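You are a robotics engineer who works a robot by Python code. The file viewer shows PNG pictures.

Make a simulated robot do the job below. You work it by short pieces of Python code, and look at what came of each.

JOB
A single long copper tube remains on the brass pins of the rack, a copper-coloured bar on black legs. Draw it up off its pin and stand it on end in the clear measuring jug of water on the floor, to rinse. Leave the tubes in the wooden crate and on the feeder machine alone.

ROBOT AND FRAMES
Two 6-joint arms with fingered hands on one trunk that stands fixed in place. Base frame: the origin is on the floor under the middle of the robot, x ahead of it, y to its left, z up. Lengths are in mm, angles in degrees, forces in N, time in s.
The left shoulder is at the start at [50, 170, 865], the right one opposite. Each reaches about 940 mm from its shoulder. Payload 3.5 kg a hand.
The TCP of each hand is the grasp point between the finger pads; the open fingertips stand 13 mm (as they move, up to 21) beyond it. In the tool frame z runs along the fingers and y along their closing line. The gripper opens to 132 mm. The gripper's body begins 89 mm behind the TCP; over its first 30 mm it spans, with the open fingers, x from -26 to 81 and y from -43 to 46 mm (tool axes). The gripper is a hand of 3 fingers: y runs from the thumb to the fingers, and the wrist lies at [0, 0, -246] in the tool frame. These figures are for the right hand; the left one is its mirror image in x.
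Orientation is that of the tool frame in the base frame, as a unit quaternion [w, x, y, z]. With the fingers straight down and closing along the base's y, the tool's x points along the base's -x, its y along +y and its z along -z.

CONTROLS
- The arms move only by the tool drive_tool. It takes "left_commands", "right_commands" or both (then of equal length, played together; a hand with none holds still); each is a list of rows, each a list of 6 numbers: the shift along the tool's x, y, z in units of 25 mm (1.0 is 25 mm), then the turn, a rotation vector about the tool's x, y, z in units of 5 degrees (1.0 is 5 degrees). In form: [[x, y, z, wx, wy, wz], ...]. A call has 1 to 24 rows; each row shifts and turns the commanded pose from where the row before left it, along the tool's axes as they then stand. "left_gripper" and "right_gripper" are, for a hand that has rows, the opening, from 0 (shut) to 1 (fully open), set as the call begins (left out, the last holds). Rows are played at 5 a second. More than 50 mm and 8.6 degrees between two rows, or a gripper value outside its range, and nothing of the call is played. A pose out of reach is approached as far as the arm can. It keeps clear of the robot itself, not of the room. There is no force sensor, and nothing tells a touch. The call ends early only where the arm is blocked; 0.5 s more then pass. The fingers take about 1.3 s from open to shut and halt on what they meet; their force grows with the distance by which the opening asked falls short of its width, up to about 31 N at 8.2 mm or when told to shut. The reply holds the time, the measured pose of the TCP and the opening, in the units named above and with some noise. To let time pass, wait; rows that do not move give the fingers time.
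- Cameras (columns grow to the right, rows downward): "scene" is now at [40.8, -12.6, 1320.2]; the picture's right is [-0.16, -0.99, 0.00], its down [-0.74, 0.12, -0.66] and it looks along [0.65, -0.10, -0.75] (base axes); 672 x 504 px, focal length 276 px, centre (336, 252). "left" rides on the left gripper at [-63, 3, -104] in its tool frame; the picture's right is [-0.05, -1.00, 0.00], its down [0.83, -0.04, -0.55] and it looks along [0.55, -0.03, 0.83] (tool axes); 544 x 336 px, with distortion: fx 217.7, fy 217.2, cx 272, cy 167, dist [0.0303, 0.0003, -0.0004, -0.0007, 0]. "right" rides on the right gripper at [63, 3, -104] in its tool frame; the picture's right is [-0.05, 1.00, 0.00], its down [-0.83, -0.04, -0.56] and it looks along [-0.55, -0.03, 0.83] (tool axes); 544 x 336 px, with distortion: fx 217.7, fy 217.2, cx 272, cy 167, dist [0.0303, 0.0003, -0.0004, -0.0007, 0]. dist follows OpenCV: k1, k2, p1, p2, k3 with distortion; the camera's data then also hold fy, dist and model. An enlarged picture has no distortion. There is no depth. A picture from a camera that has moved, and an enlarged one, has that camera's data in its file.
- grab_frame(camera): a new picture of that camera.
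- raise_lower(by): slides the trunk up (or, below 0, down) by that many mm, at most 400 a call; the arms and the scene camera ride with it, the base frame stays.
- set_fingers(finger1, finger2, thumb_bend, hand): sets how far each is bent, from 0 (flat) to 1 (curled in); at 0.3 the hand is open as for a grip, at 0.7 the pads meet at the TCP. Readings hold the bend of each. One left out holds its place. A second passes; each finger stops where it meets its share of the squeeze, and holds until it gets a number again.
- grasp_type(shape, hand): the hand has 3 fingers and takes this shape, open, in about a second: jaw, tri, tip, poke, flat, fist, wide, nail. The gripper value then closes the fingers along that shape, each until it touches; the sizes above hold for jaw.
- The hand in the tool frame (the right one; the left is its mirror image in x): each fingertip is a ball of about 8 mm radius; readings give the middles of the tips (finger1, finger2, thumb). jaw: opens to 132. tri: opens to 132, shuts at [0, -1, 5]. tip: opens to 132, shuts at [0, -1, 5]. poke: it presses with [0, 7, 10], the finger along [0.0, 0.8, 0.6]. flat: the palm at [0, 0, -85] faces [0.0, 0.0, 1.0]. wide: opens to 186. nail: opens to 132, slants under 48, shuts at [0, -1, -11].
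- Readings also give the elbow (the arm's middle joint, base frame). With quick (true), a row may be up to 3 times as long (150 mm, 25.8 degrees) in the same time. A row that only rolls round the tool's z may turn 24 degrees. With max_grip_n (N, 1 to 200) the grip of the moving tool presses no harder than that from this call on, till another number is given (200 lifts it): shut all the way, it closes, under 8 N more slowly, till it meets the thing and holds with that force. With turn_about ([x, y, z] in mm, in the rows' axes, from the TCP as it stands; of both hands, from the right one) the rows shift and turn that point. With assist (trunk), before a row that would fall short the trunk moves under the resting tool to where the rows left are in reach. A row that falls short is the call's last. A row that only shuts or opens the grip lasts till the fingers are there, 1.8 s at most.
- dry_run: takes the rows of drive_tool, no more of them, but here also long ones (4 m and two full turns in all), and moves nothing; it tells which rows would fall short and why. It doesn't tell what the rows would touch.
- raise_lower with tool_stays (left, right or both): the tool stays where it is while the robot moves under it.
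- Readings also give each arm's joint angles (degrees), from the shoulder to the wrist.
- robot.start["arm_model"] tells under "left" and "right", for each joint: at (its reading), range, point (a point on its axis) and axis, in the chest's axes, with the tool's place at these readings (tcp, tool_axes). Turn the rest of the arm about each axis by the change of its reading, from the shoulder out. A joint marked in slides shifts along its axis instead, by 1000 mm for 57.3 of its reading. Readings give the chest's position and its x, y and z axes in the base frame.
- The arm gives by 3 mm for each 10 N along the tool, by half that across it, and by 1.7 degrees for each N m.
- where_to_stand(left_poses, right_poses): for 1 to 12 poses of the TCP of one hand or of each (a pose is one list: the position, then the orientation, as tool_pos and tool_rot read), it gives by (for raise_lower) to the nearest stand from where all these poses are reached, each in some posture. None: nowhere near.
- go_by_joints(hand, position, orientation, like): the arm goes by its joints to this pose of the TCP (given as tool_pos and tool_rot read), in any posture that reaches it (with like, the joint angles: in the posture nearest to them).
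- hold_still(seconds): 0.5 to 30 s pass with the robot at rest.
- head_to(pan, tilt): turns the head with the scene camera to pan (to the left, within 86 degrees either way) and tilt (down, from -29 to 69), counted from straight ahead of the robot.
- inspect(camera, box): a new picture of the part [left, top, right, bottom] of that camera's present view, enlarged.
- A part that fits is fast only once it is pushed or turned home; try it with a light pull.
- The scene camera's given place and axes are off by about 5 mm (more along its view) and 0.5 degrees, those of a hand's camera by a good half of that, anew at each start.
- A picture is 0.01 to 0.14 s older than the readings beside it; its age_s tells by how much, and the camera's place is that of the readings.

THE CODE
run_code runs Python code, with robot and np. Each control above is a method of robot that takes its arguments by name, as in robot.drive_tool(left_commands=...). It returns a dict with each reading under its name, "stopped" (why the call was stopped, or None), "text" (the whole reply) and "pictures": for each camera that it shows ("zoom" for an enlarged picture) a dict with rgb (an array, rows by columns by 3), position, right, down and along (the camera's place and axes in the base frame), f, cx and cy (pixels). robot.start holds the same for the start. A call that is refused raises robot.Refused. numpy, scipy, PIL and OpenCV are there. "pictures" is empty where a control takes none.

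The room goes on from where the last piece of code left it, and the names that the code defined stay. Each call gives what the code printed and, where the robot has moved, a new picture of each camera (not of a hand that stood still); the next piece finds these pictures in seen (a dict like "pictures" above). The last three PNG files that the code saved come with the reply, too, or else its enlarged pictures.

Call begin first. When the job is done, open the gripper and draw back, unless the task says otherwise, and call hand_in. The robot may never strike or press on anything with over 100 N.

Request:
begin()

```text
The code runs in /workdir/runs/start0.
t: 0.0
left_tool_pos: [611.9, 270.1, 792.6]
left_tool_rot: [-0.001, 0.0, 1.0, 0.0]
left_grip_width: 131.9
left_shape: jaw
left_bend: [0.3, 0.3, 0.3]
left_fingertips: [[-12.3, 74.3, 4.7], [11.7, 74.1, 4.7], [-0.4, -74.8, 3.6]]
left_joint angles: [10.1, 107.1, 0.0, 10.2, 0.0, -107.1, 79.9]
left_elbow: [519.0, 254.4, 1008.7]
right_tool_pos: [629.3, -230.2, 739.5]
right_tool_rot: [0.0, 0.0, 1.0, 0.0]
right_grip_width: 131.9
right_shape: jaw
right_bend: [0.3, 0.3, 0.3]
right_fingertips: [[11.9, 74.3, 4.6], [-11.1, 73.8, 5.3], [-0.2, -74.7, 4.2]]
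right_joint angles: [5.9, 101.9, 0.0, 10.0, 0.0, -101.9, -95.9]
right_elbow: [531.2, -219.2, 966.2]
trunk travel left (down, up): [-350.0, 360.0]
chest position: [-0.2, -0.9, 864.1]
chest axes: [[1.0, -0.0002, -0.0011], [0.0002, 1.0, -0.0001], [0.0011, 0.0, 1.0]]
head pan, tilt: [-9.1, 48.9]
at 0 s; pictures: scene, right, left
```

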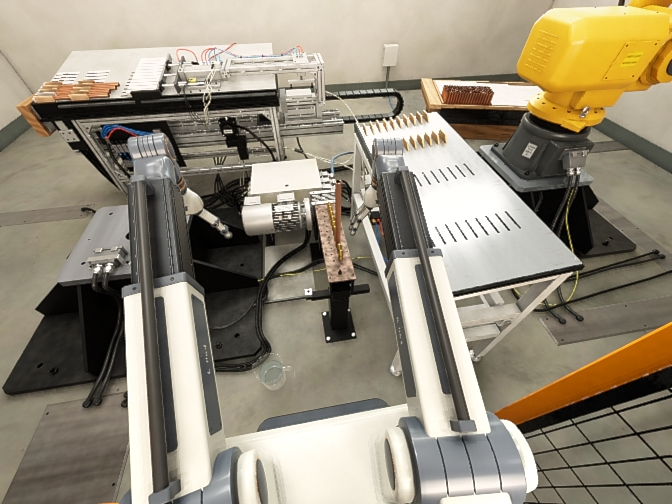

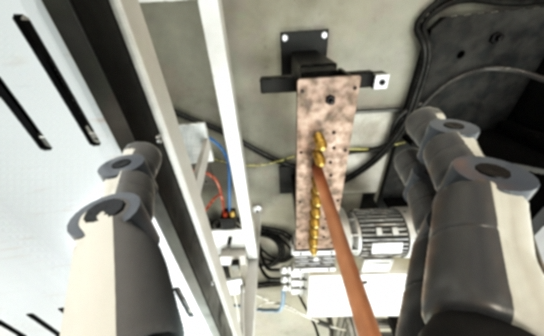

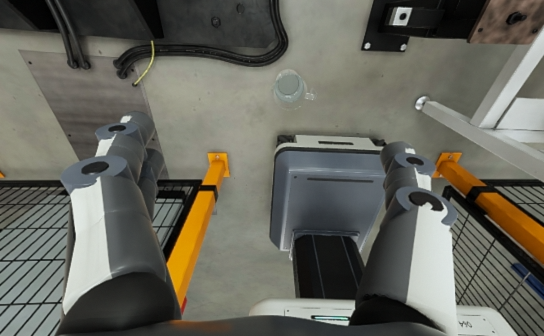

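```python
import numpy as np, json
s=robot.start
for k,v in s.items():
    if k=='pictures':
        for c,p in v.items():
            print(c,{kk:(vv if kk!='rgb' else vv.shape) for kk,vv in p.items()})
    elif k!='text': print(k,v)
a=robot.inspect(camera='scene',box=[280,160,400,350])
b=robot.inspect(camera='scene',box=[232,330,322,410])
c=robot.inspect(camera='left',box=[250,50,340,125])
```

```text
stopped None
t 0.0
left_tool_pos [611.9, 270.1, 792.6]
left_tool_rot [-0.001, 0.0, 1.0, 0.0]
left_grip_width 131.9
left_shape jaw
left_bend [0.3, 0.3, 0.3]
left_fingertips [[-12.3, 74.3, 4.7], [11.7, 74.1, 4.7], [-0.4, -74.8, 3.6]]
left_joint angles [10.1, 107.1, 0.0, 10.2, 0.0, -107.1, 79.9]
left_elbow [519.0, 254.4, 1008.7]
right_tool_pos [629.3, -230.2, 739.5]
right_tool_rot [0.0, 0.0, 1.0, 0.0]
right_grip_width 131.9
right_shape jaw
right_bend [0.3, 0.3, 0.3]
right_fingertips [[11.9, 74.3, 4.6], [-11.1, 73.8, 5.3], [-0.2, -74.7, 4.2]]
right_joint angles [5.9, 101.9, 0.0, 10.0, 0.0, -101.9, -95.9]
right_elbow [531.2, -219.2, 966.2]
trunk travel left (down, up) [-350.0, 360.0]
chest position [-0.2, -0.9, 864.1]
chest axes [[1.0, -0.0002, -0.0011], [0.0002, 1.0, -0.0001], [0.0011, 0.0, 1.0]]
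head pan, tilt [-9.1, 48.9]
scene {'position': array([  40.8,  -12.6, 1320.2]), 'right': array([-1.575e-01, -9.875e-01,  2.000e-04]), 'down': array([-0.7443,  0.1186, -0.6572]), 'along': array([ 0.649 , -0.1037, -0.7537]), 'f': 276.3, 'cx': 336.0, 'cy': 252.0, 'age_s': 0.037, 'rgb': (504, 672, 3)}
right {'position': array([ 565.8, -227.6,  844.4]), 'right': array([0.0523, 0.9986, 0.0015]), 'down': array([ 0.8316, -0.0445,  0.5536]), 'along': array([ 0.5529, -0.0276, -0.8327]), 'f': 217.7, 'cx': 272.0, 'cy': 167.0, 'fy': 217.2, 'dist': array([ 0.0303,  0.0003, -0.0004, -0.0007,  0.    ]), 'model': 'radial', 'age_s': 0.05, 'rgb': (336, 544, 3)}
left {'position': array([677. , 273.6, 898.3]), 'right': array([ 0.0514, -0.9987,  0.0019]), 'down': array([-0.83  , -0.0416,  0.5561]), 'along': array([-0.5553, -0.0301, -0.831 ]), 'f': 217.7, 'cx': 272.0, 'cy': 167.0, 'fy': 217.2, 'dist': array([ 0.0303,  0.0003, -0.0004, -0.0007,  0.    ]), 'model': 'radial', 'age_s': 0.03, 'rgb': (336, 544, 3)}
arm_model {'left': {'at': [10.12, 107.08, 0.0, 10.19, 0.0, -107.08, 79.87], 'range': [[-107.0, 107.0], [38.0, 138.0], [0.0, 0.0], [0.0, 16.0], [-164.0, 164.0], [-115.0, 115.0], [-172.0, 172.0]], 'point': [[49.2, 170.0, -129.2], [49.1, 170.0, 0.8], [331.3, 220.3, 89.2], [517.4, 253.6, 147.6], [517.4, 253.6, 147.6], [611.4, 270.4, 177.0], [611.5, 270.4, 112.0]], 'axis': [[-0.0011, -0.0001, 1.0], [0.1757, -0.9844, 0.0001], [0.0, 0.0, 0.0], [0.9407, 0.168, 0.2948], [-0.9407, -0.168, -0.2948], [0.1758, -0.9844, 0.0001], [-0.0011, -0.0001, 1.0]], 'slides': [False, False, False, True, False, False, False], 'tcp': [611.7, 270.4, -69.3], 'tool_axes': [[-1.0, 0.0002, -0.0011], [0.0002, 1.0, 0.0001], [0.0011, 0.0001, -1.0]]}, 'right': {'at': [5.88, 101.87, 0.0, 10.0, 0.0, -101.87, -95.87], 'range':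 [[-107.0, 107.0], [38.0, 138.0], [0.0, 0.0], [0.0, 16.0], [-164.0, 164.0], [-115.0, 115.0], [-172.0, 172.0]], 'point': [[49.2, -170.0, -129.2], [49.1, -170.0, 0.8], [341.0, -200.1, 62.8], [530.3, -219.6, 103.0], [530.3, -219.6, 103.0], [627.7, -229.6, 123.7], [627.7, -229.6, 58.7]], 'axis': [[0.0011, 0.0001, -1.0], [-0.1024, -0.9947, -0.0002], [0.0, 0.0, 0.0], [0.9733, -0.1002, 0.2067], [0.9733, -0.1002, 0.2067], [-0.1024, -0.9947, -0.0001], [0.0011, 0.0, -1.0]], 'slides': [False, False, False, True, False, False, False], 'tcp': [627.9, -229.6, -122.7], 'tool_axes': [[-1.0, 0.0002, -0.0011], [0.0002, 1.0, 0.0], [0.0011, 0.0, -1.0]]}}
at 0 s; pictures: 002_zoom.png, 003_zoom.png, 004_zoom.png
```

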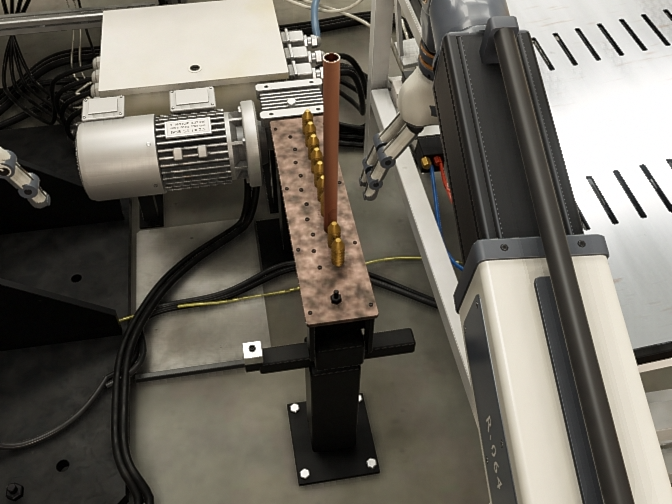

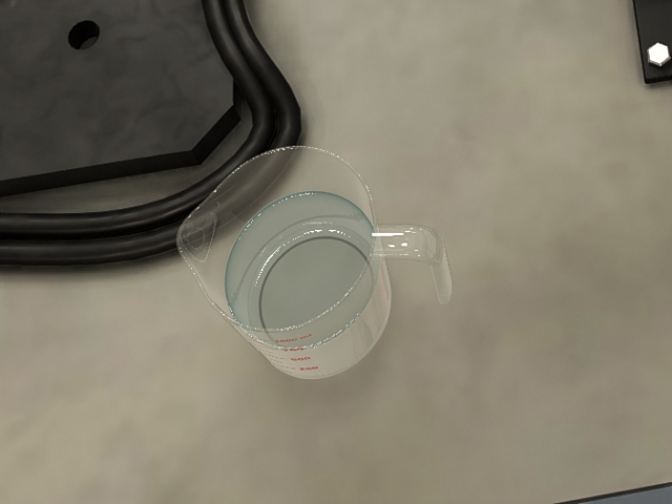

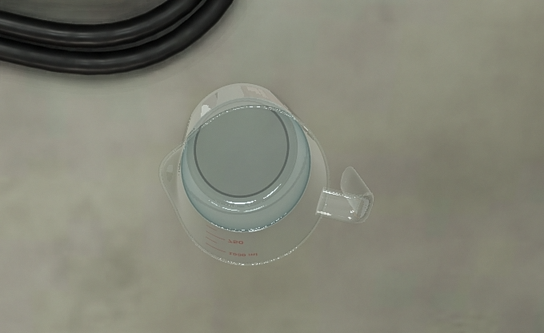

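```python
import cv2
from PIL import Image
from scipy.spatial.transform import Rotation as R
def ray(p,u,v):
    if 'dist' in p and p['dist'] is not None:
        K=np.array([[p['f'],0,p['cx']],[0,p.get('fy',p['f']),p['cy']],[0,0,1]])
        x,y=cv2.undistortPoints(np.array([[[u,v]]],float),K,np.array(p['dist'],float))[0,0]
    else:
        x=(u-p['cx'])/p['f']; y=(v-p['cy'])/p.get('fy',p['f'])
    d=np.array(p['along'])+x*np.array(p['right'])+y*np.array(p['down'])
    return np.array(p['position'],float), d/np.linalg.norm(d)
def tri(*rs):
    A=np.zeros((3,3));b=np.zeros(3)
    for o,d in rs:
        M=np.eye(3)-np.outer(d,d);A+=M;b+=M@o
    X=np.linalg.solve(A,b)
    return X,[float(np.linalg.norm(np.cross(X-o,d))) for o,d in rs]
def atz(r,z):
    o,d=r; return o+d*(z-o[2])/d[2]
def proj(p,X):
    X=np.array(X,float)-p['position']
    x=X@p['right']/(X@p['along']); y=X@p['down']/(X@p['along'])
    if 'dist' in p and p['dist'] is not None:
        k=p['dist'];r2=x*x+y*y;s=1+k[0]*r2+k[1]*r2*r2
        x,y=x*s+2*k[2]*x*y+k[3]*(r2+2*x*x), y*s+k[2]*(r2+2*y*y)+2*k[3]*x*y
    return np.array([p['cx']+p['f']*x,p['cy']+p.get('fy',p['f'])*y])
np.set_printoptions(precision=1,suppress=True)
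pa=a['pictures']['zoom'];pb=b['pictures']['zoom'];pc=c['pictures']['zoom']
for p in (pa,pb,pc): print({k:v for k,v in p.items() if k!='rgb'})
d=robot.inspect(camera='right',box=[250,110,400,203]); pd=d['pictures']['zoom']
e=robot.inspect(camera='right',box=[230,190,466,336]); pe=e['pictures']['zoom']
f=robot.inspect(camera='scene',box=[305,170,375,275]); pf=f['pictures']['zoom']
```

```text
{'position': array([  40.8,  -12.6, 1320.2]), 'right': array([-0.2, -1. ,  0. ]), 'down': array([-0.7,  0.1, -0.7]), 'along': array([ 0.6, -0.1, -0.8]), 'f': 732.9, 'cx': 325.4, 'cy': 244.0, 'age_s': 0.037}
{'position': array([  40.8,  -12.6, 1320.2]), 'right': array([-0.2, -1. ,  0. ]), 'down': array([-0.7,  0.1, -0.7]), 'along': array([ 0.6, -0.1, -0.8]), 'f': 1740.6, 'cx': 707.7, 'cy': -491.4, 'age_s': 0.037}
{'position': array([677. , 273.6, 898.3]), 'right': array([ 0.1, -1. ,  0. ]), 'down': array([-0.8, -0. ,  0.6]), 'along': array([-0.6, -0. , -0.8]), 'f': 976.3, 'cx': 169.2, 'cy': 520.7, 'age_s': 0.03}
at 0 s; pictures: 005_zoom.png, 006_zoom.png, 007_zoom.png
```

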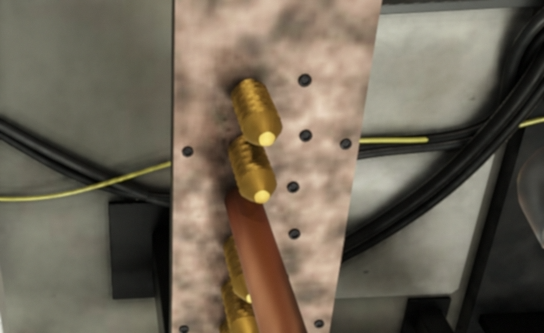

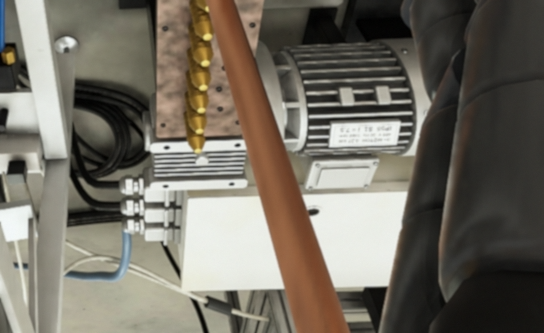

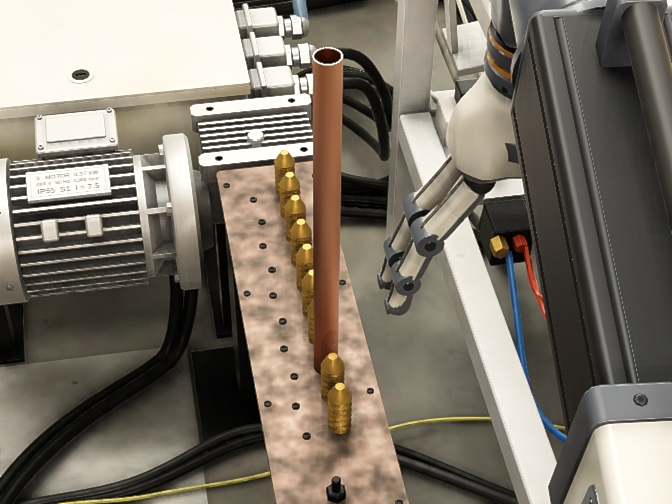

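```python
np.set_printoptions(precision=2,suppress=True)
print('pin1',tri(ray(pf,339.5,386),ray(pd,267,139)))
print('pin2',tri(ray(pf,333,356),ray(pd,262,197)))
print('hole',tri(ray(pf,306,436),ray(pd,304,80)))
print('hole',tri(ray(pf,296,406),ray(pd,305,135)))
print('hole',tri(ray(pf,370,391),ray(pd,187,152)))
print('hole',tri(ray(pf,268,404),ray(pd,346,144)))
# tube plane from right camera
o,d1=ray(pd,246,210);_,d2=ray(pe,317,325)
n=np.cross(d1,d2);n/=np.linalg.norm(n);print('n',n)
for uv in [(328,57),(327,200),(326,340)]:
    oo,dd=ray(pf,*uv);t=((o-oo)@n)/(dd@n);print(uv,oo+t*dd)
print('jug inner bottom',tri(ray(pb,316,293),ray(pc,242,152)))
print('spout',tri(ray(pb,178,240),ray(pc,160,168)))
print('handle',tri(ray(pb,376,238),ray(pc,320,202)))
print('rim c',tri(ray(pb,283,239),ray(pc,252,187)))
print('water c',tri(ray(pb,302,270),ray(pc,246,166)))
```

```text
pin1 (array([ 761.71, -145.23,  492.74]), [2.7314253052136013, 2.731425305213406])
pin2 (array([ 795.85, -145.47,  493.83]), [3.1700071738812867, 3.1700071738813267])
hole (array([ 753.83, -115.38,  441.99]), [2.6833441525019324, 2.6833441525018005])
hole (array([ 787.5 , -111.78,  443.9 ]), [2.9844852702157203, 2.98448527021598])
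hole (array([ 798.95, -179.48,  438.12]), [2.821894796780378, 2.82189479678032])
hole (array([793.47, -87.83, 445.  ]), [3.571080064622612, 3.5710800646226177])
n [ 0.29 -0.96 -0.01]
(328, 57) [ 829.78 -146.65  766.7 ]
(327, 200) [ 827.82 -146.41  635.85]
(326, 340) [ 825.51 -146.1   478.61]
jug inner bottom (array([474.77, 199.63,  16.49]), [1.4338714987365662, 1.433871498736511])
spout (array([485.6 , 270.98, 129.29]), [1.721847561529094, 1.7218475615292625])
handle (array([466.41, 143.22, 126.78]), [0.2367912766980342, 0.23679127669801278])
rim c (array([475.07, 200.69, 131.47]), [2.8917948121364225, 2.891794812136476])
water c (array([475.13, 200.18,  66.83]), [2.0734841035081746, 2.07348410350814])
at 0 s; pictures: none, as the robot has not moved
```

```python
S0=robot.start['pictures']['scene'];L0=robot.start['pictures']['left'];R0=robot.start['pictures']['right']
print('castor',tri(ray(S0,396,370),ray(L0,421,103)))
for nme,uv in dict(lpost=(218,165),rpost=(447,165),basefl=(277,137),basefr=(385,140),foot1=(366,47),foot2=(404,47)).items(): print(nme,atz(ray(L0,*uv),0))
print('base front-left',tri(ray(S0,258,425),ray(L0,277,150)))
r1=robot.head_to(pan=-35,tilt=55); S1=r1['pictures'].get('scene') or robot.grab_frame(camera='scene')['pictures']['scene']
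Image.fromarray(S1['rgb']).save('s1.png')
r2=robot.head_to(pan=35,tilt=55); S2=r2['pictures'].get('scene') or robot.grab_frame(camera='scene')['pictures']['scene']
Image.fromarray(S2['rgb']).save('s2.png')
print(r2['text'])
```

```text
castor (array([ 421.54, -355.74,   -4.6 ]), [0.6366284377465256, 0.6366284377466336])
lpost [ 75.23 507.06   0.  ]
rpost [ 130.76 -607.95    0.  ]
basefl [241.99 226.8    0.  ]
basefr [ 250.57 -265.74    0.  ]
foot1 [612.38 -69.63   0.  ]
foot2 [ 617.39 -204.53    0.  ]
base front-left (array([266.57, 233.15, 165.6 ]), [1.3595172954232324, 1.35951729542325])
t: 3.1
left_tool_pos: [611.7, 270.4, 792.2]
left_tool_rot: [-0.001, 0.0, 1.0, 0.0]
left_grip_width: 131.9
left_shape: jaw
left_bend: [0.3, 0.3, 0.3]
left_fingertips: [[-12.3, 74.3, 4.7], [11.7, 74.1, 4.7], [-0.4, -74.8, 3.6]]
left_joint angles: [10.1, 107.0, 0.0, 10.2, 0.0, -107.1, 79.8]
left_elbow: [519.0, 254.4, 1008.7]
right_tool_pos: [629.1, -229.9, 739.1]
right_tool_rot: [0.0, 0.0, 1.0, 0.0]
right_grip_width: 131.9
right_shape: jaw
right_bend: [0.3, 0.3, 0.3]
right_fingertips: [[11.9, 74.3, 4.6], [-11.1, 73.8, 5.3], [-0.2, -74.7, 4.2]]
right_joint angles: [5.9, 101.8, 0.0, 10.0, 0.0, -101.9, -95.9]
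right_elbow: [532.1, -218.7, 967.1]
trunk travel left (down, up): [-350.0, 360.0]
chest position: [-0.2, -0.8, 864.0]
chest axes: [[1.0, 0.0, -0.0011], [0.0, 1.0, -0.0001], [0.0011, 0.0001, 1.0]]
head pan, tilt: [35.0, 55.1]
at 3 s; pictures: scene, s1.png, s2.png
```

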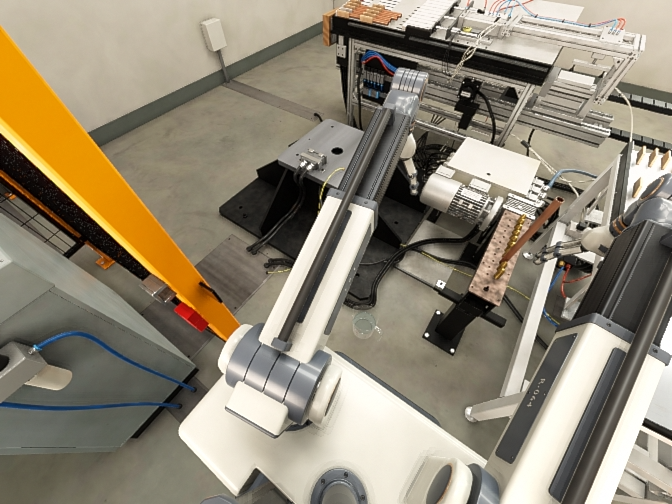

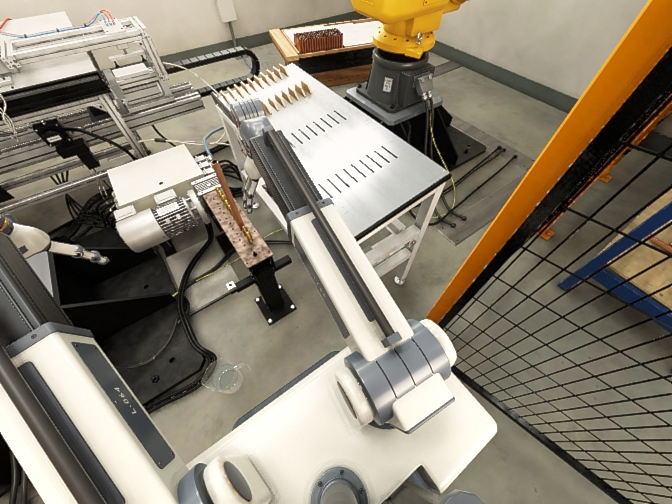

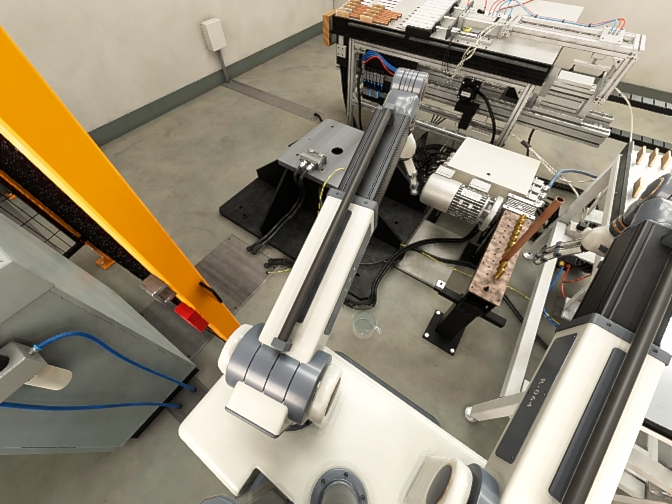

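```python
def q2R(q): return R.from_quat([q[1],q[2],q[3],q[0]])
def R2q(r):
    q=r.as_quat(); return [float(q[3]),float(q[0]),float(q[1]),float(q[2])]
def level(psi,pitch=0):
    # fingers along heading psi, pitched down by pitch; right hand camera on top
    B=R.from_matrix(np.array([[0,0,1],[0,-1,0],[1,0,0]],float).T)
    return R.from_euler('z',psi,degrees=True)*R.from_euler('y',pitch,degrees=True)*B
AM=robot.start['arm_model']
def fk(hand,q,chest=(0,0,864.)):
    m=AM[hand];T=np.eye(4);pts=[]
    for i in range(7):
        ax=np.array(m['axis'][i]);p=np.array(m['point'][i]);dq=q[i]-m['at'][i]
        pts.append((T@np.r_[p,1])[:3]+chest)
        if np.linalg.norm(ax)<.5: continue
        ax=ax/np.linalg.norm(ax);M=np.eye(4)
        if m['slides'][i]: M[:3,3]=ax*dq*1000/57.3
        else:
            Rm=R.from_rotvec(ax*np.radians(dq)).as_matrix();M[:3,:3]=Rm;M[:3,3]=p-Rm@p
        T=T@M
    tcp=(T@np.r_[m['tcp'],1])[:3]+chest
    return tcp,R.from_matrix(T[:3,:3]@np.array(m['tool_axes']).T),pts
from scipy.optimize import least_squares
def ik(hand,pos,rot,q0,chest=(0,0,864.)):
    def res(x):
        q=[x[0],x[1],0,x[2],x[3],x[4],x[5]];t,r,_=fk(hand,q,chest)
        return np.r_[t-pos,200*(r*rot.inv()).as_rotvec()]
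    s=least_squares(res,[q0[0],q0[1],q0[3],q0[4],q0[5],q0[6]]);x=s.x
    return np.array([x[0],x[1],0,x[2],x[3],x[4],x[5]]),s.cost
for nm,pos,rot,ch in [('pre',[720,-149,715],level(2),944),('grasp',[829,-146,715],level(2),944),('lift',[829,-146,815],level(2),1044),('over',[475,200,480],level(50),830),('put',[475,200,280],level(50),630),('back',[411,123,280],level(50),630),('put60',[475,200,280],level(60),630),('back60',[425,113,280],level(60),630),('put75',[475,200,280],level(75),600),('back75',[449,103,280],level(75),600)]:
    q,cst=ik('right',np.array(pos,float),rot,[0,70,0,5,0,20,90],(0,0,ch));print(nm,q,round(cst,3),fk('right',q,(0,0,ch))[2][5])
# table corner
print(atz(ray(S0,477,357),0), atz(ray(S1,399,282),0))
for z in (500,550,600,650,700): print(z,atz(ray(S0,583,265),z),atz(ray(S1,450,174),z),atz(ray(S0,357,123),z),atz(ray(R0,115,168),z))
print(robot.where_to_stand(right_poses=[[829,-146,715]+R2q(level(2)),[720,-149,715]+R2q(level(2))])['text'])
print(robot.where_to_stand(right_poses=[[475,200,280]+R2q(level(60)),[425,113,280]+R2q(level(60))])['text'])
```

```text
pre [-1.67 61.54  0.    3.61 -0.68 28.4  90.59] 0.0 [ 473.75 -157.59  715.07]
grasp [-1.65 66.66  0.    9.24 -0.87 23.28 90.79] 0.0 [ 582.75 -154.59  715.07]
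lift [-1.65 66.66  0.    9.24 -0.87 23.28 90.79] 0.0 [ 582.75 -154.59  815.07]
over [-34.15  42.6    0.     3.26 -21.09  49.33 104.14] 0.0 [316.6   11.26 480.07]
put [-34.15  42.6    0.     3.26 -21.09  49.33 104.14] 0.0 [316.6   11.26 280.07]
back [-27.16  33.05   0.    -0.07 -26.68  59.79 104.21] 0.0 [252.6  -65.74 280.07]
put60 [-27.38  44.12   0.     3.96 -41.73  54.06 117.65] 0.0 [351.77 -13.37 280.06]
back60 [-15.42  36.71   0.     1.02 -50.88  64.76 117.68] 0.0 [ 301.77 -100.37  280.06]
put75 [-20.04  50.17   0.     4.67 -65.82  63.81 134.53] 0.0 [411.17 -37.99 280.05]
back75 [ -5.95  46.43   0.     2.63 -75.23  74.96 134.53] 0.0 [ 385.17 -134.99  280.05]
[ 416.82 -752.82    0.  ] [ 415.59 -731.7     0.  ]
500 [  535.55 -1038.21   500.  ] [  542.16 -1026.31   500.  ] [1847.93 -442.34  500.  ] [ 781.16 -532.61  500.  ]
550 [ 505.39 -975.69  550.  ] [ 510.13 -965.71  550.  ] [1737.76 -416.15  550.  ] [ 749.9  -488.32  550.  ]
600 [ 475.23 -913.17  600.  ] [ 478.1  -905.11  600.  ] [1627.6  -389.95  600.  ] [ 718.63 -444.04  600.  ]
650 [ 445.07 -850.65  650.  ] [ 446.07 -844.51  650.  ] [1517.44 -363.75  650.  ] [ 687.36 -399.76  650.  ]
700 [ 414.91 -788.13  700.  ] [ 414.04 -783.91  700.  ] [1407.27 -337.55  700.  ] [ 656.1  -355.48  700.  ]
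by: 0.0
by: None
at 3 s; pictures: scene
```

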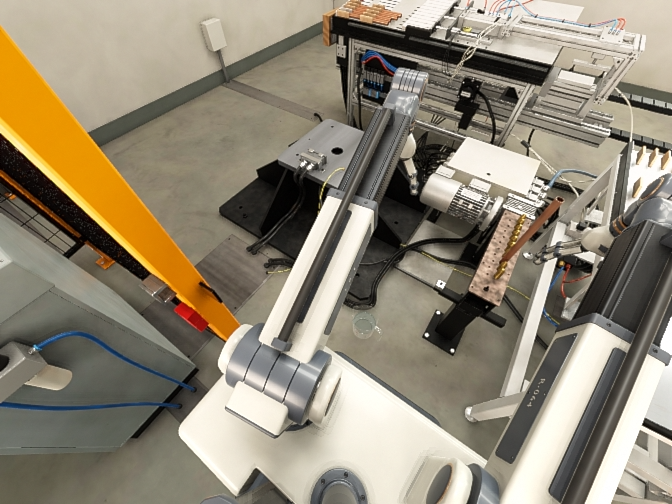

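```python
import time
for pitch in (0,15,30):
  for psi in (45,60,75,90):
    out=[]
    for back in (0,70):
        rot=level(psi,pitch);p=np.array([475,200,285.])-back*rot.apply([0,0,1])
        r=robot.where_to_stand(right_poses=[list(map(float,p))+R2q(rot)])
        out.append(r.get('by'))
    print(pitch,psi,out)
```

```text
0 45 [None, None]
0 60 [-200.0, None]
0 75 [-200.0, -200.0]
0 90 [-300.0, -300.0]
15 45 [-100.0, None]
15 60 [-100.0, None]
15 75 [-200.0, -100.0]
15 90 [-200.0, -200.0]
30 45 [-100.0, -100.0]
30 60 [-100.0, -100.0]
30 75 [-100.0, 0.0]
30 90 [-200.0, -100.0]
at 3 s; pictures: scene
```

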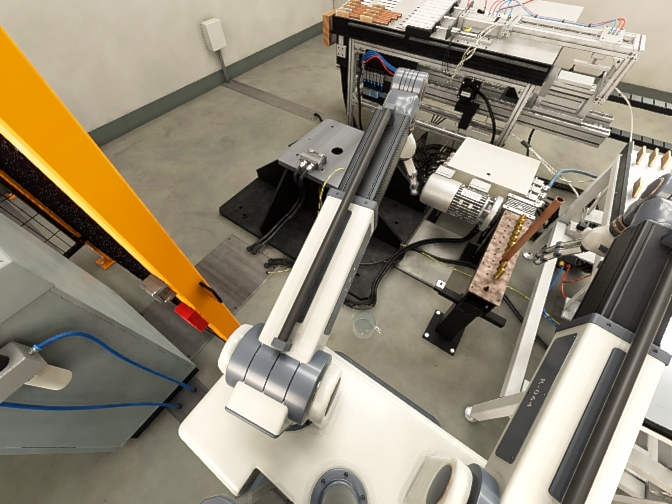

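```python
st={}
def upd(r):
    for k,v in r.items():
        if k not in('pictures','text'): st[k]=v
    return r
def show(r,h='right'):
    print('stopped',r.get('stopped'),'t',r.get('t'),'pos',r[h+'_tool_pos'],'rot',r[h+'_tool_rot'],'w',r[h+'_grip_width'],'q',r[h+'_joint angles'],'chest',r['chest position'])
upd(robot.head_to(pan=0,tilt=52))
r=upd(robot.raise_lower(by=200));show(r)
ch=r['chest position'];q0=np.array(r['right_joint angles'])
q1,cst=ik('right',np.array([700,-170,900.]),level(0),[0,70,0,5,0,20,90],ch);print(q1,cst)
for s_ in np.linspace(0,1,9):
    t,rr,pts=fk('right',q0+(q1-q0)*s_,ch);print(t,t+rr.apply([0,84,13]),t+rr.apply([0,-84,13]))
```

```text
stopped None t 7.6 pos [629.1, -228.5, 938.7] rot [0.0, 0.0, 1.0, 0.0] w 131.9 q [5.9, 102.1, 0.0, 10.0, 0.0, -102.2, -95.8] chest [0.8, -0.2, 1061.0]
[-0.03 68.11  0.    0.85  0.09 21.83 89.91] 4.0010141142252956e-26
[ 627.76 -229.91  940.63] [ 627.9  -145.9   927.65] [ 627.6  -313.9   927.62]
[ 664.35 -225.61  899.18] [ 698.64 -148.23  891.34] [ 635.11 -303.44  881.51]
[ 695.57 -219.98  869.51] [ 755.83 -160.69  878.44] [ 645.22 -280.01  836.56]
[ 719.9  -213.12  851.36] [ 792.05 -180.67  882.43] [ 662.15 -246.47  798.66]
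[ 736.   -205.24  844.08] [ 804.65 -204.49  894.18] [ 685.69 -206.92  775.58]
[ 742.74 -196.63  846.68] [ 796.18 -227.87  904.93] [ 710.9  -166.2   773.98]
[ 739.28 -187.63  857.91] [ 773.13 -246.38  909.16] [ 729.44 -129.47  796.7 ]
[ 725.09 -178.61  876.24] [ 743.33 -256.04  906.18] [ 732.34 -101.5   841.22]
[ 700. -170.  900.] [ 713. -254.  900.] [713. -86. 900.]
at 8 s; pictures: scene, right, left
```

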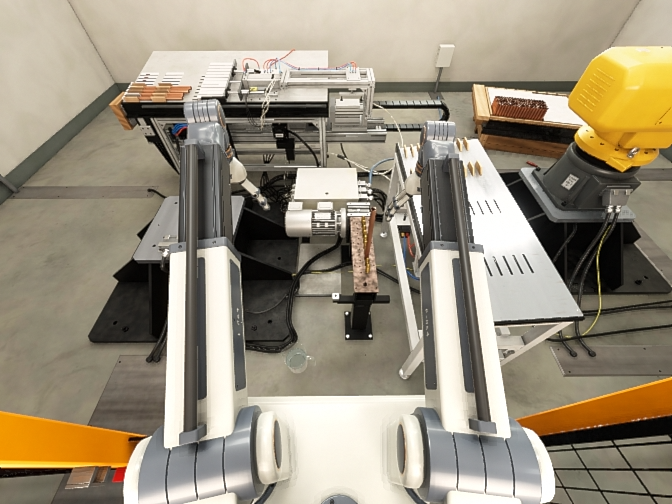

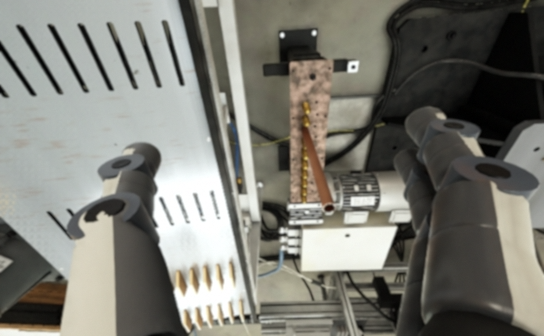

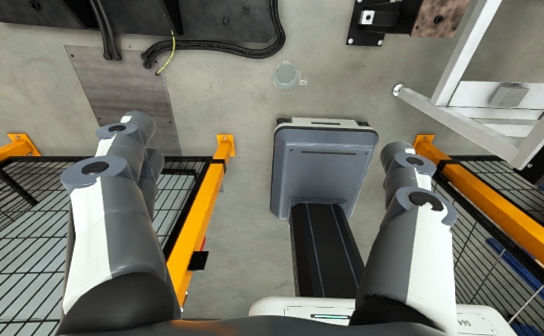

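```python
R1=seen['right'];S3=seen['scene'];L1=seen['left']
print('top',tri(ray(R1,329,208),ray(pf,328,57)))
r=upd(robot.raise_lower(by=80));show(r)
r=upd(robot.go_by_joints(hand='right',position=[700,-165,965],orientation=R2q(level(0)),like=[0,66,0,1,0,24,90]));show(r)
```

```text
top (array([ 834.16, -144.97,  768.49]), [4.464745791876784, 4.464745791876631])
stopped None t 9.1 pos [629.8, -229.1, 1018.2] rot [0.0, 0.0, 1.0, 0.0] w 131.9 q [5.8, 101.7, 0.0, 10.0, 0.0, -101.8, -95.8] chest [1.7, -0.0, 1144.8]
stopped None t 13.4 pos [700.4, -165.4, 964.6] rot [-0.001, 0.706, 0.002, 0.708] w 132.0 q [-0.6, 66.0, 0.0, 1.2, 1.2, 24.1, 88.9] chest [1.5, 0.1, 1144.8]
at 13 s; pictures: scene, right, left
```

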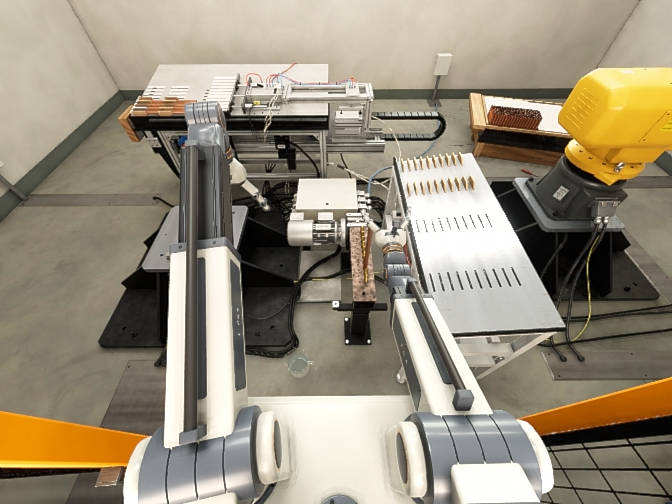

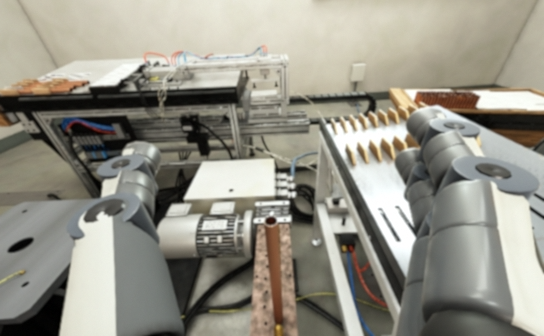

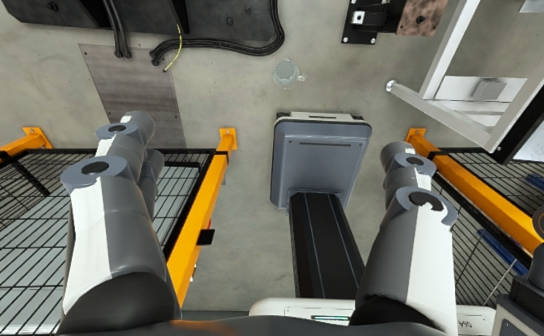

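```python
R2=seen['right']
def pose(h): return np.array(st[h+'_tool_pos'],float), q2R(st[h+'_tool_rot'])
def rows_to(p0,r0,p1,r1,step=20,astep=4,ease=True):
    p1=np.array(p1,float);rv=(r0.inv()*r1).as_rotvec()
    n=max(1,int(np.ceil(max(np.linalg.norm(p1-p0)/step,np.degrees(np.linalg.norm(rv))/astep))))
    ss=np.linspace(0,1,n+1)
    if ease and n>=3:
        w=np.r_[.33,.67,np.ones(n-2),.67,.33];ss=np.r_[0,np.cumsum(w)/w.sum()]
    rows=[]
    for a_,b_ in zip(ss[:-1],ss[1:]):
        ra=r0*R.from_rotvec(rv*a_)
        d=ra.inv().apply((p1-p0)*(b_-a_))
        rows.append([float(x) for x in np.r_[d/25,np.degrees(rv*(b_-a_))/5]])
    return rows
def move(h,p1,r1=None,step=20,astep=4,dry=False,**kw):
    p0,r0=pose(h)
    if r1 is None:r1=r0
    rows=rows_to(p0,r0,p1,r1,step,astep)
    if dry:
        rows=rows_to(p0,r0,p1,r1,step*2,astep*2,False)[:24]
        r=robot.dry_run(**{h+'_commands':rows});print(r['text']);return r
    for i in range(0,len(rows),24):
        r=upd(robot.drive_tool(**{h+'_commands':rows[i:i+24]},**kw))
        if r['stopped']:break
    show(r,h);return r
r=upd(robot.raise_lower(by=-200));show(r)
r=move('right',[720,-148,715],level(0))
r=upd(robot.drive_tool(left_commands=[[0,0,0,0,0,4.4]]*11));show(r,'left')
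```

```text
stopped None t 16.4 pos [700.5, -165.3, 765.5] rot [-0.001, 0.707, 0.001, 0.708] w 132.0 q [-0.6, 66.1, 0.0, 1.2, 1.1, 24.1, 88.9] chest [0.7, 0.2, 943.6]
stopped None t 17.8 pos [718.4, -147.7, 714.7] rot [-0.002, 0.707, 0.002, 0.707] w 132.0 q [-2.9, 61.5, 0.0, 3.5, 5.7, 28.8, 85.0] chest [0.7, 0.2, 943.6]
stopped None t 21.2 pos [611.7, 269.4, 872.7] rot [0.001, 0.856, -0.516, -0.001] w 131.9 q [10.1, 107.2, 0.0, 10.2, 0.1, -107.3, -162.2] chest [0.7, 0.3, 943.6]
at 21 s; pictures: scene, right, left
```

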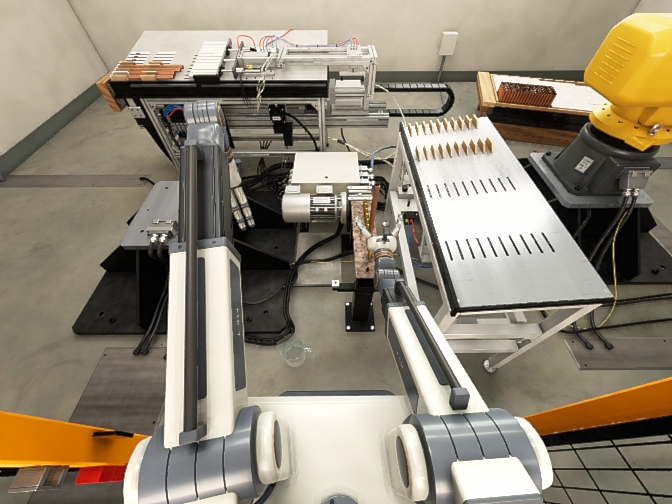

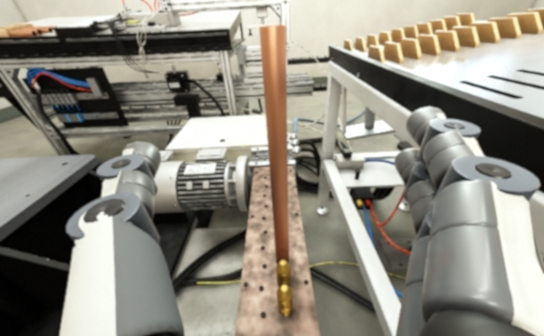

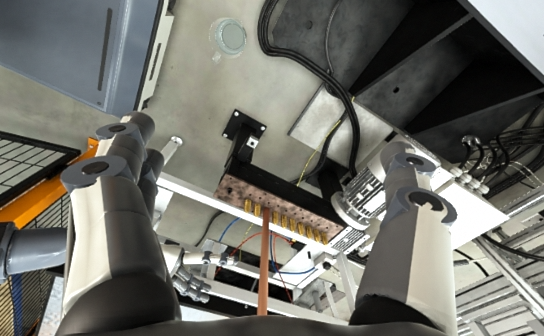

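```python
zr=robot.inspect(camera='right',box=[150,10,400,165])['pictures']['zoom']
zr2=robot.inspect(camera='right',box=[160,170,410,325])['pictures']['zoom']
zl=robot.inspect(camera='left',box=[150,175,390,323])['pictures']['zoom']
```

```text
at 21 s; pictures: 051_zoom.png, 052_zoom.png, 053_zoom.png
```

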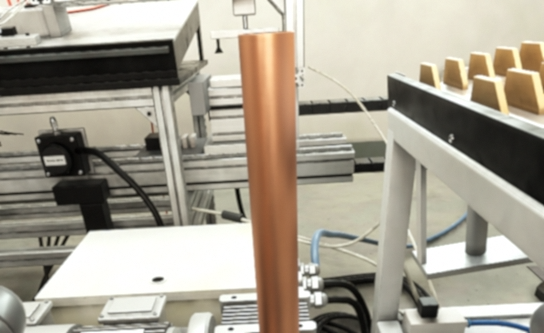

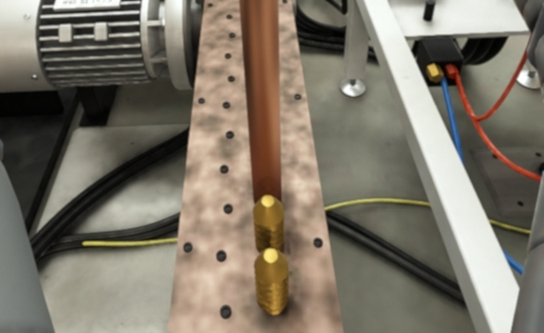

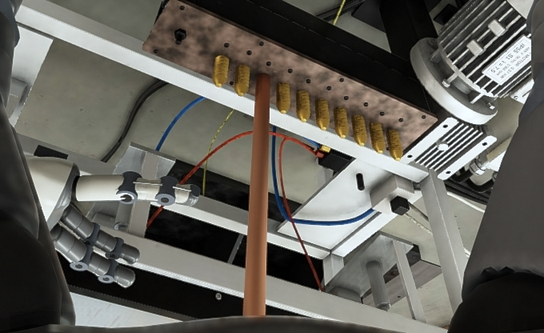

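```python
def plane(r1,r2):
    n=np.cross(r1[1],r2[1]);n/=np.linalg.norm(n);return n,n@r1[0]
def line_at(pl1,pl2,z):
    A=np.array([pl1[0],pl2[0],[0,0,1]]);return np.linalg.solve(A,[pl1[1],pl2[1],z])
def copper_edges(p,v,u0,half=45):
    im=p['rgb'].astype(float);row=im[v-1:v+2].mean(0)
    s=(row[:,0]-row[:,2])/(row.sum(1)+30)
    ref=s[u0-3:u0+4].mean();th=ref*0.5
    l=u0
    while s[l]>th and l>u0-half:l-=1
    r_=u0
    while s[r_]>th and r_<u0+half:r_+=1
    L=l+(th-s[l])/(s[l+1]-s[l]);Rr=r_-(th-s[r_])/(s[r_-1]-s[r_])
    return L,Rr
for p,v,u in [(zr,45,267),(zr,150,272),(zr,280,276),(zr2,100,263),(zr2,180,266),(zl,105,262),(zl,200,259),(zl,300,255)]: print(v,np.array(copper_edges(p,v,u)))
def cr(p,v,u): return ray(p,np.mean(copper_edges(p,v,u)),v)
P1=plane(cr(zr,45,267),ray(zr2,266.5,180));P2=plane(cr(zl,105,262),cr(zl,300,255))
for z in (442,600,715,767):print(line_at(P1,P2,z))
o,d=ray(zr,267,34);print('top front',o+d*(819-o[0])/d[0])
L_,R_=copper_edges(zr,150,272);o,d1=ray(zr,L_,150);o,d2=ray(zr,R_,150);dm=(d1+d2)/2;print('dia',np.linalg.norm(d1-d2)*(830-o[0])/dm[0])
print('pin1',tri(ray(zr2,271,256),ray(zl,219,84)),'pin2',tri(ray(zr2,268,201),ray(zl,241,93)))
print('hole',tri(ray(zr2,226,312),ray(zl,226,45)),tri(ray(zr2,221,256),ray(zl,248,54)))
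print('tube foot',tri(ray(zr2,268,222),ray(zl,263,77)))
```

```text
45 [237.72 294.95]
150 [246.3  295.45]
280 [256.32 296.89]
100 [246.55 278.68]
180 [252.1 280.2]
105 [254.77 268.84]
200 [247.28 266.97]
300 [241.2  264.32]
[ 839.17 -152.86  442.  ]
[ 837.56 -152.49  600.  ]
[ 836.39 -152.21  715.  ]
[ 835.86 -152.09  767.  ]
top front [ 819.   -152.38  773.14]
dia 21.36800686224955
pin1 (array([ 768.21, -153.15,  479.91]), [1.5079306982868943, 1.507930698287083]) pin2 (array([ 804.  , -153.02,  480.28]), [0.6826211948952378, 0.6826211948954021])
hole (array([ 757.87, -122.15,  433.33]), [2.15741664989595, 2.1574166498957967]) (array([ 792.31, -118.02,  436.73]), [2.10945782318964, 2.1094578231895773])
tube foot (array([ 832.06, -153.61,  424.24]), [9.370795972247866, 9.370795972247755])
at 21 s; pictures: none, as the robot has not moved
```

```python
r=upd(robot.drive_tool(right_commands=[[0]*6],right_gripper=0.165));show(r);print(r['right_fingertips'],r['right_bend'])
zc=robot.inspect(camera='right',box=[170,90,390,226])['pictures']['zoom']
zl2=robot.inspect(camera='left',box=[150,235,290,322])['pictures']['zoom']
p0,r0=pose('right')
for t in r['right_fingertips']:
    X=p0+r0.apply(t);print(X,proj(zc,X),proj(zl2,X))
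```

```text
stopped None t 23.9 pos [718.9, -149.1, 713.8] rot [0.004, 0.707, -0.002, 0.707] w 21.0 q [-3.2, 61.4, 0.0, 3.5, 7.3, 28.9, 83.5] chest [0.7, 0.2, 943.6]
[[11.8, 17.5, 5.0], [-11.9, 17.4, 5.0], [-0.2, -18.9, 4.9]] [0.65, 0.65, 0.63]
[ 723.75 -166.61  725.65] [332.17 103.46] [250.04 206.79]
[ 723.75 -166.58  701.95] [329.01 190.71] [258.8 166.5]
[ 723.96 -130.24  713.55] [178.23 157.13] [279.89 156.45]
at 24 s; pictures: scene, right, 055_zoom.png, 056_zoom.png
```

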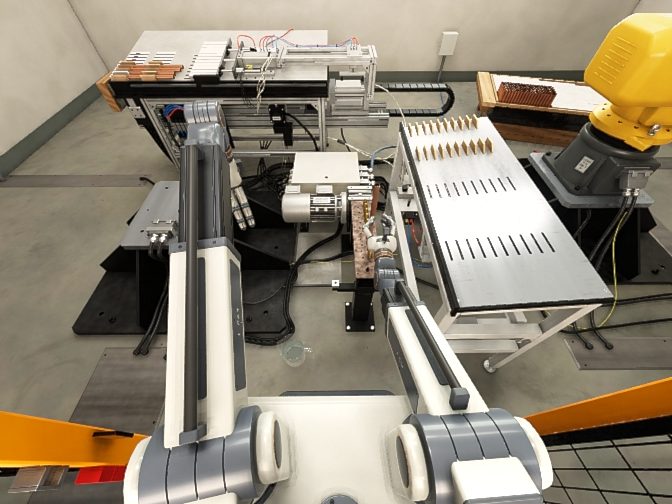

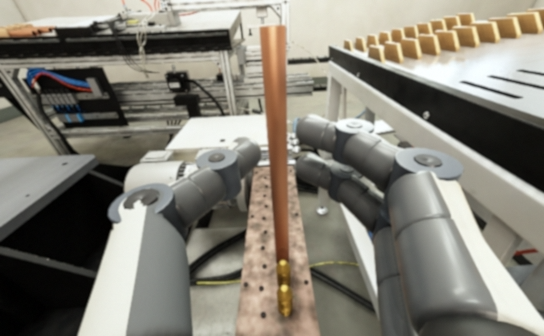

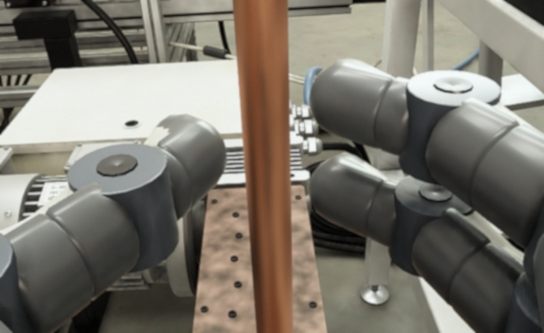

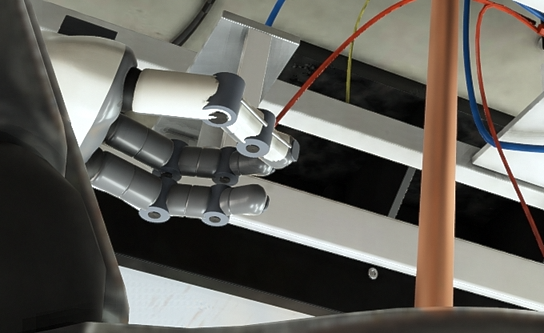

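```python
r=upd(robot.drive_tool(right_commands=[[0]*6],right_gripper=0.55))
r=move('right',[790,-149.7,715],level(0),step=10)
zc2=robot.inspect(camera='right',box=[160,20,400,168])['pictures']['zoom']
zl3=robot.inspect(camera='left',box=[170,235,310,322])['pictures']['zoom']
p0,r0=pose('right')
for t in r['right_fingertips']:
    X=p0+r0.apply(t);print(X,proj(zc2,X),proj(zl3,X))
```

```text
stopped None t 27.3 pos [789.4, -147.2, 715.9] rot [-0.001, 0.707, 0.002, 0.707] w 71.4 q [-2.4, 65.2, 0.0, 7.1, 5.4, 24.9, 85.0] chest [0.8, 0.2, 943.6]
[ 794.09 -191.16  728.06] [434.68 243.52] [264.49 260.12]
[ 794.69 -190.89  704.26] [419.05 326.86] [270.47 219.91]
[ 793.01 -101.98  716.74] [ 69.75 303.18] [334.04 172.94]
at 27 s; pictures: scene, right, 060_zoom.png, 061_zoom.png
```

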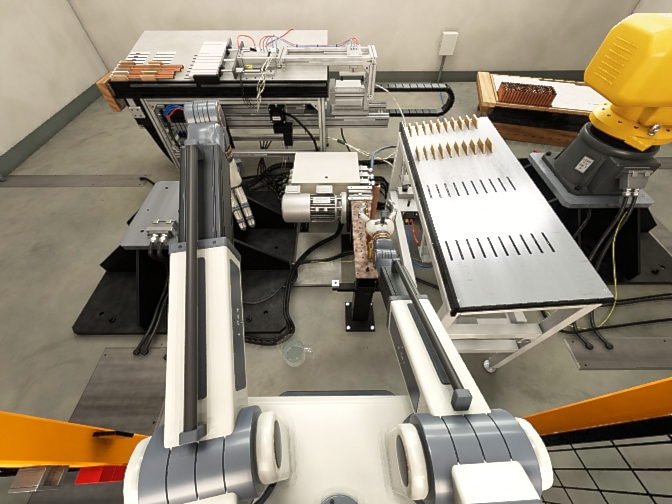

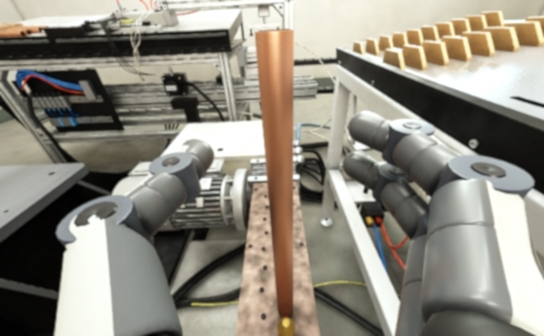

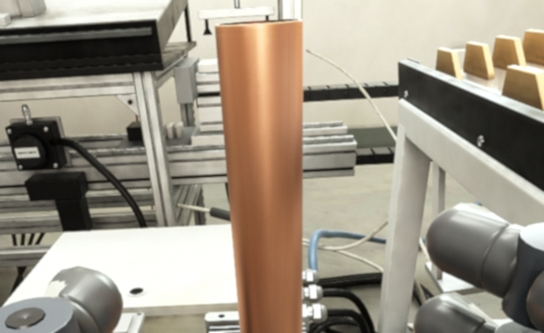

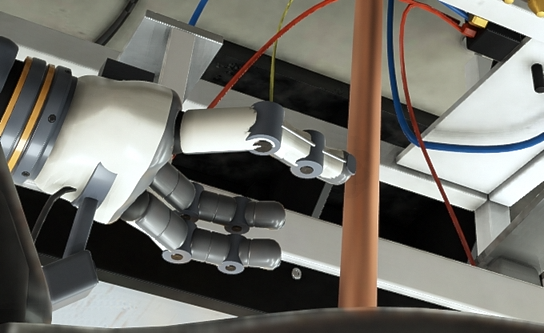

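```python
def avg(n=5):
    rs=[robot.hold_still(seconds=0.5) for _ in range(n)];upd(rs[-1])
    for h in('left','right'):
        st[h+'_tool_pos']=list(np.mean([r[h+'_tool_pos'] for r in rs],0))
        st[h+'_tool_rot']=R2q(R.concatenate([q2R(r[h+'_tool_rot']) for r in rs]).mean())
    return rs
pA,rA=pose('right')
rs=avg(6)
for r in rs: print(r['right_tool_pos'],r['right_tool_rot'],r['right_joint angles'])
p0,r0=pose('right');print(p0,np.degrees((r0*level(0).inv()).as_rotvec()))
print('cam in tool',rA.inv().apply(zc2['position']-pA),r0.inv().apply(zc2['position']-p0))
for v in (50,120,200,300):
    L_,R_=copper_edges(zc2,v,265,60);o,d1=ray(zc2,L_,v);o,d2=ray(zc2,R_,v);dm=(d1+d2)/2;t=(835-o[0])/dm[0];X=o+dm*t
    print(v,L_,R_,X,rA.inv().apply(X-pA),np.linalg.norm(d1-d2)*t)
```

```text
[789.3, -147.2, 716.0] [0.0, 0.707, 0.001, 0.707] [-2.4, 65.2, 0.0, 7.1, 5.4, 24.9, 85.0]
[789.3, -147.2, 716.0] [-0.001, 0.707, 0.001, 0.707] [-2.4, 65.2, 0.0, 7.1, 5.4, 24.9, 85.0]
[789.3, -147.2, 716.0] [-0.001, 0.707, 0.002, 0.707] [-2.4, 65.2, 0.0, 7.1, 5.4, 24.9, 85.0]
[789.3, -147.2, 716.0] [0.0, 0.708, 0.002, 0.707] [-2.4, 65.2, 0.0, 7.1, 5.4, 24.9, 85.0]
[789.3, -147.2, 716.0] [-0.001, 0.707, 0.002, 0.707] [-2.4, 65.2, 0.0, 7.1, 5.4, 24.9, 85.0]
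[789.3, -147.2, 716.0] [-0.001, 0.707, 0.002, 0.707] [-2.4, 65.2, 0.0, 7.1, 5.4, 24.9, 85.0]
[ 789.3 -147.2  716. ] [-0.08  0.01  0.19]
cam in tool [  61.79    3.95 -103.22] [  61.67    4.05 -103.13]
50 216.20398785071953 302.81525724083394 [ 835.   -152.02  766.56] [50.65  5.09 45.58] 22.71142851084161
120 222.2682696646268 302.04419519234233 [ 835.   -152.02  749.34] [33.43  5.06 45.58] 22.45737405962754
200 228.53393739127716 301.520368858641 [ 835.   -151.97  726.27] [10.37  4.98 45.58] 22.43071692250543
300 238.469430706661 301.23725222907035 [ 835.   -152.32  690.69] [-25.22   5.28  45.58] 21.786191063410357
at 30 s; pictures: scene, right
```

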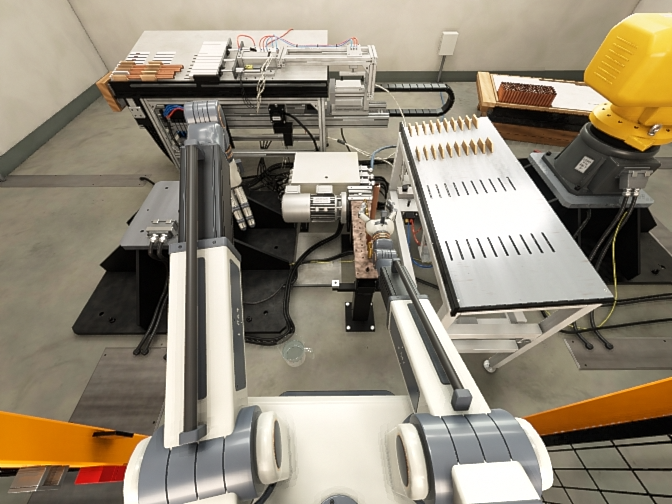

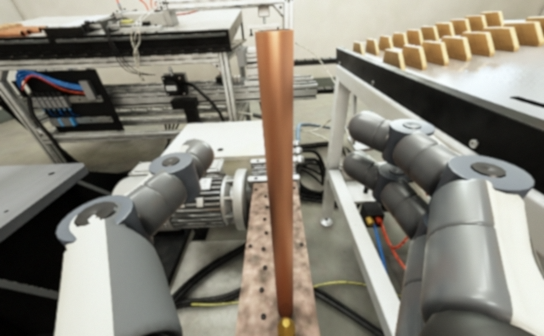

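```python
r=move('right',[831.5,-150.3,716],level(0),step=8)
r=upd(robot.drive_tool(right_commands=[[0]*6],right_gripper=0.28));show(r)
zc3=robot.inspect(camera='right',box=[170,90,390,226])['pictures']['zoom']
zl4=robot.inspect(camera='left',box=[200,245,310,313])['pictures']['zoom']
p0,r0=pose('right')
for t in r['right_fingertips']:
    X=p0+r0.apply(t);print(t,X,proj(zc3,X),proj(zl4,X))
for v in (30,100,150,200,300):
    L_,R_=copper_edges(zc3,v,265,80);o,d1=ray(zc3,L_,v);o,d2=ray(zc3,R_,v);dm=(d1+d2)/2;t=(835-o[0])/dm[0];X=o+dm*t
    print(v,L_,R_,X,r0.inv().apply(X-p0),np.linalg.norm(d1-d2)*t)
```

```text
stopped None t 32.2 pos [832.6, -150.8, 715.5] rot [-0.001, 0.708, 0.002, 0.707] w 71.4 q [-1.9, 67.0, 0.0, 9.3, 4.5, 23.1, 85.8] chest [0.8, 0.2, 943.6]
stopped None t 33.6 pos [833.1, -150.4, 715.3] rot [0.0, 0.707, 0.0, 0.707] w 37.4 q [-1.9, 66.9, 0.0, 9.3, 4.5, 23.2, 85.8] chest [0.8, 0.2, 943.6]
[12.4, 25.4, 5.4] [ 838.5 -175.8  727.7] [359.08  97.53] [286.65 292.25]
[-12.3, 26.0, 4.8] [ 837.9 -176.4  703. ] [355.96 190.27] [287.81 239.2 ]
[0.1, -27.3, 3.8] [ 836.9 -123.1  715.4] [133.8  158.49] [339.53 216.27]
30 193.10591636020428 307.0854123837088 [ 835.   -152.34  745.16] [29.86  1.94  1.9 ] 22.968988067726396
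100 201.95432969533647 306.4817890245016 [ 835.   -152.41  729.85] [14.55  2.01  1.9 ] 22.731741353129646
150 207.70639218393327 306.7047469304695 [ 835.   -152.47  717.34] [2.04 2.07 1.9 ] 22.81880436847131
200 213.06254859859723 305.730363365093 [ 835.   -152.35  703.25] [-12.05   1.95   1.9 ] 22.720444554176705
300 224.0957890927969 305.76830942652794 [ 835.   -152.39  668.87] [-46.43   1.99   1.9 ] 22.946911121547252
at 34 s; pictures: scene, right, 072_zoom.png, 073_zoom.png
```

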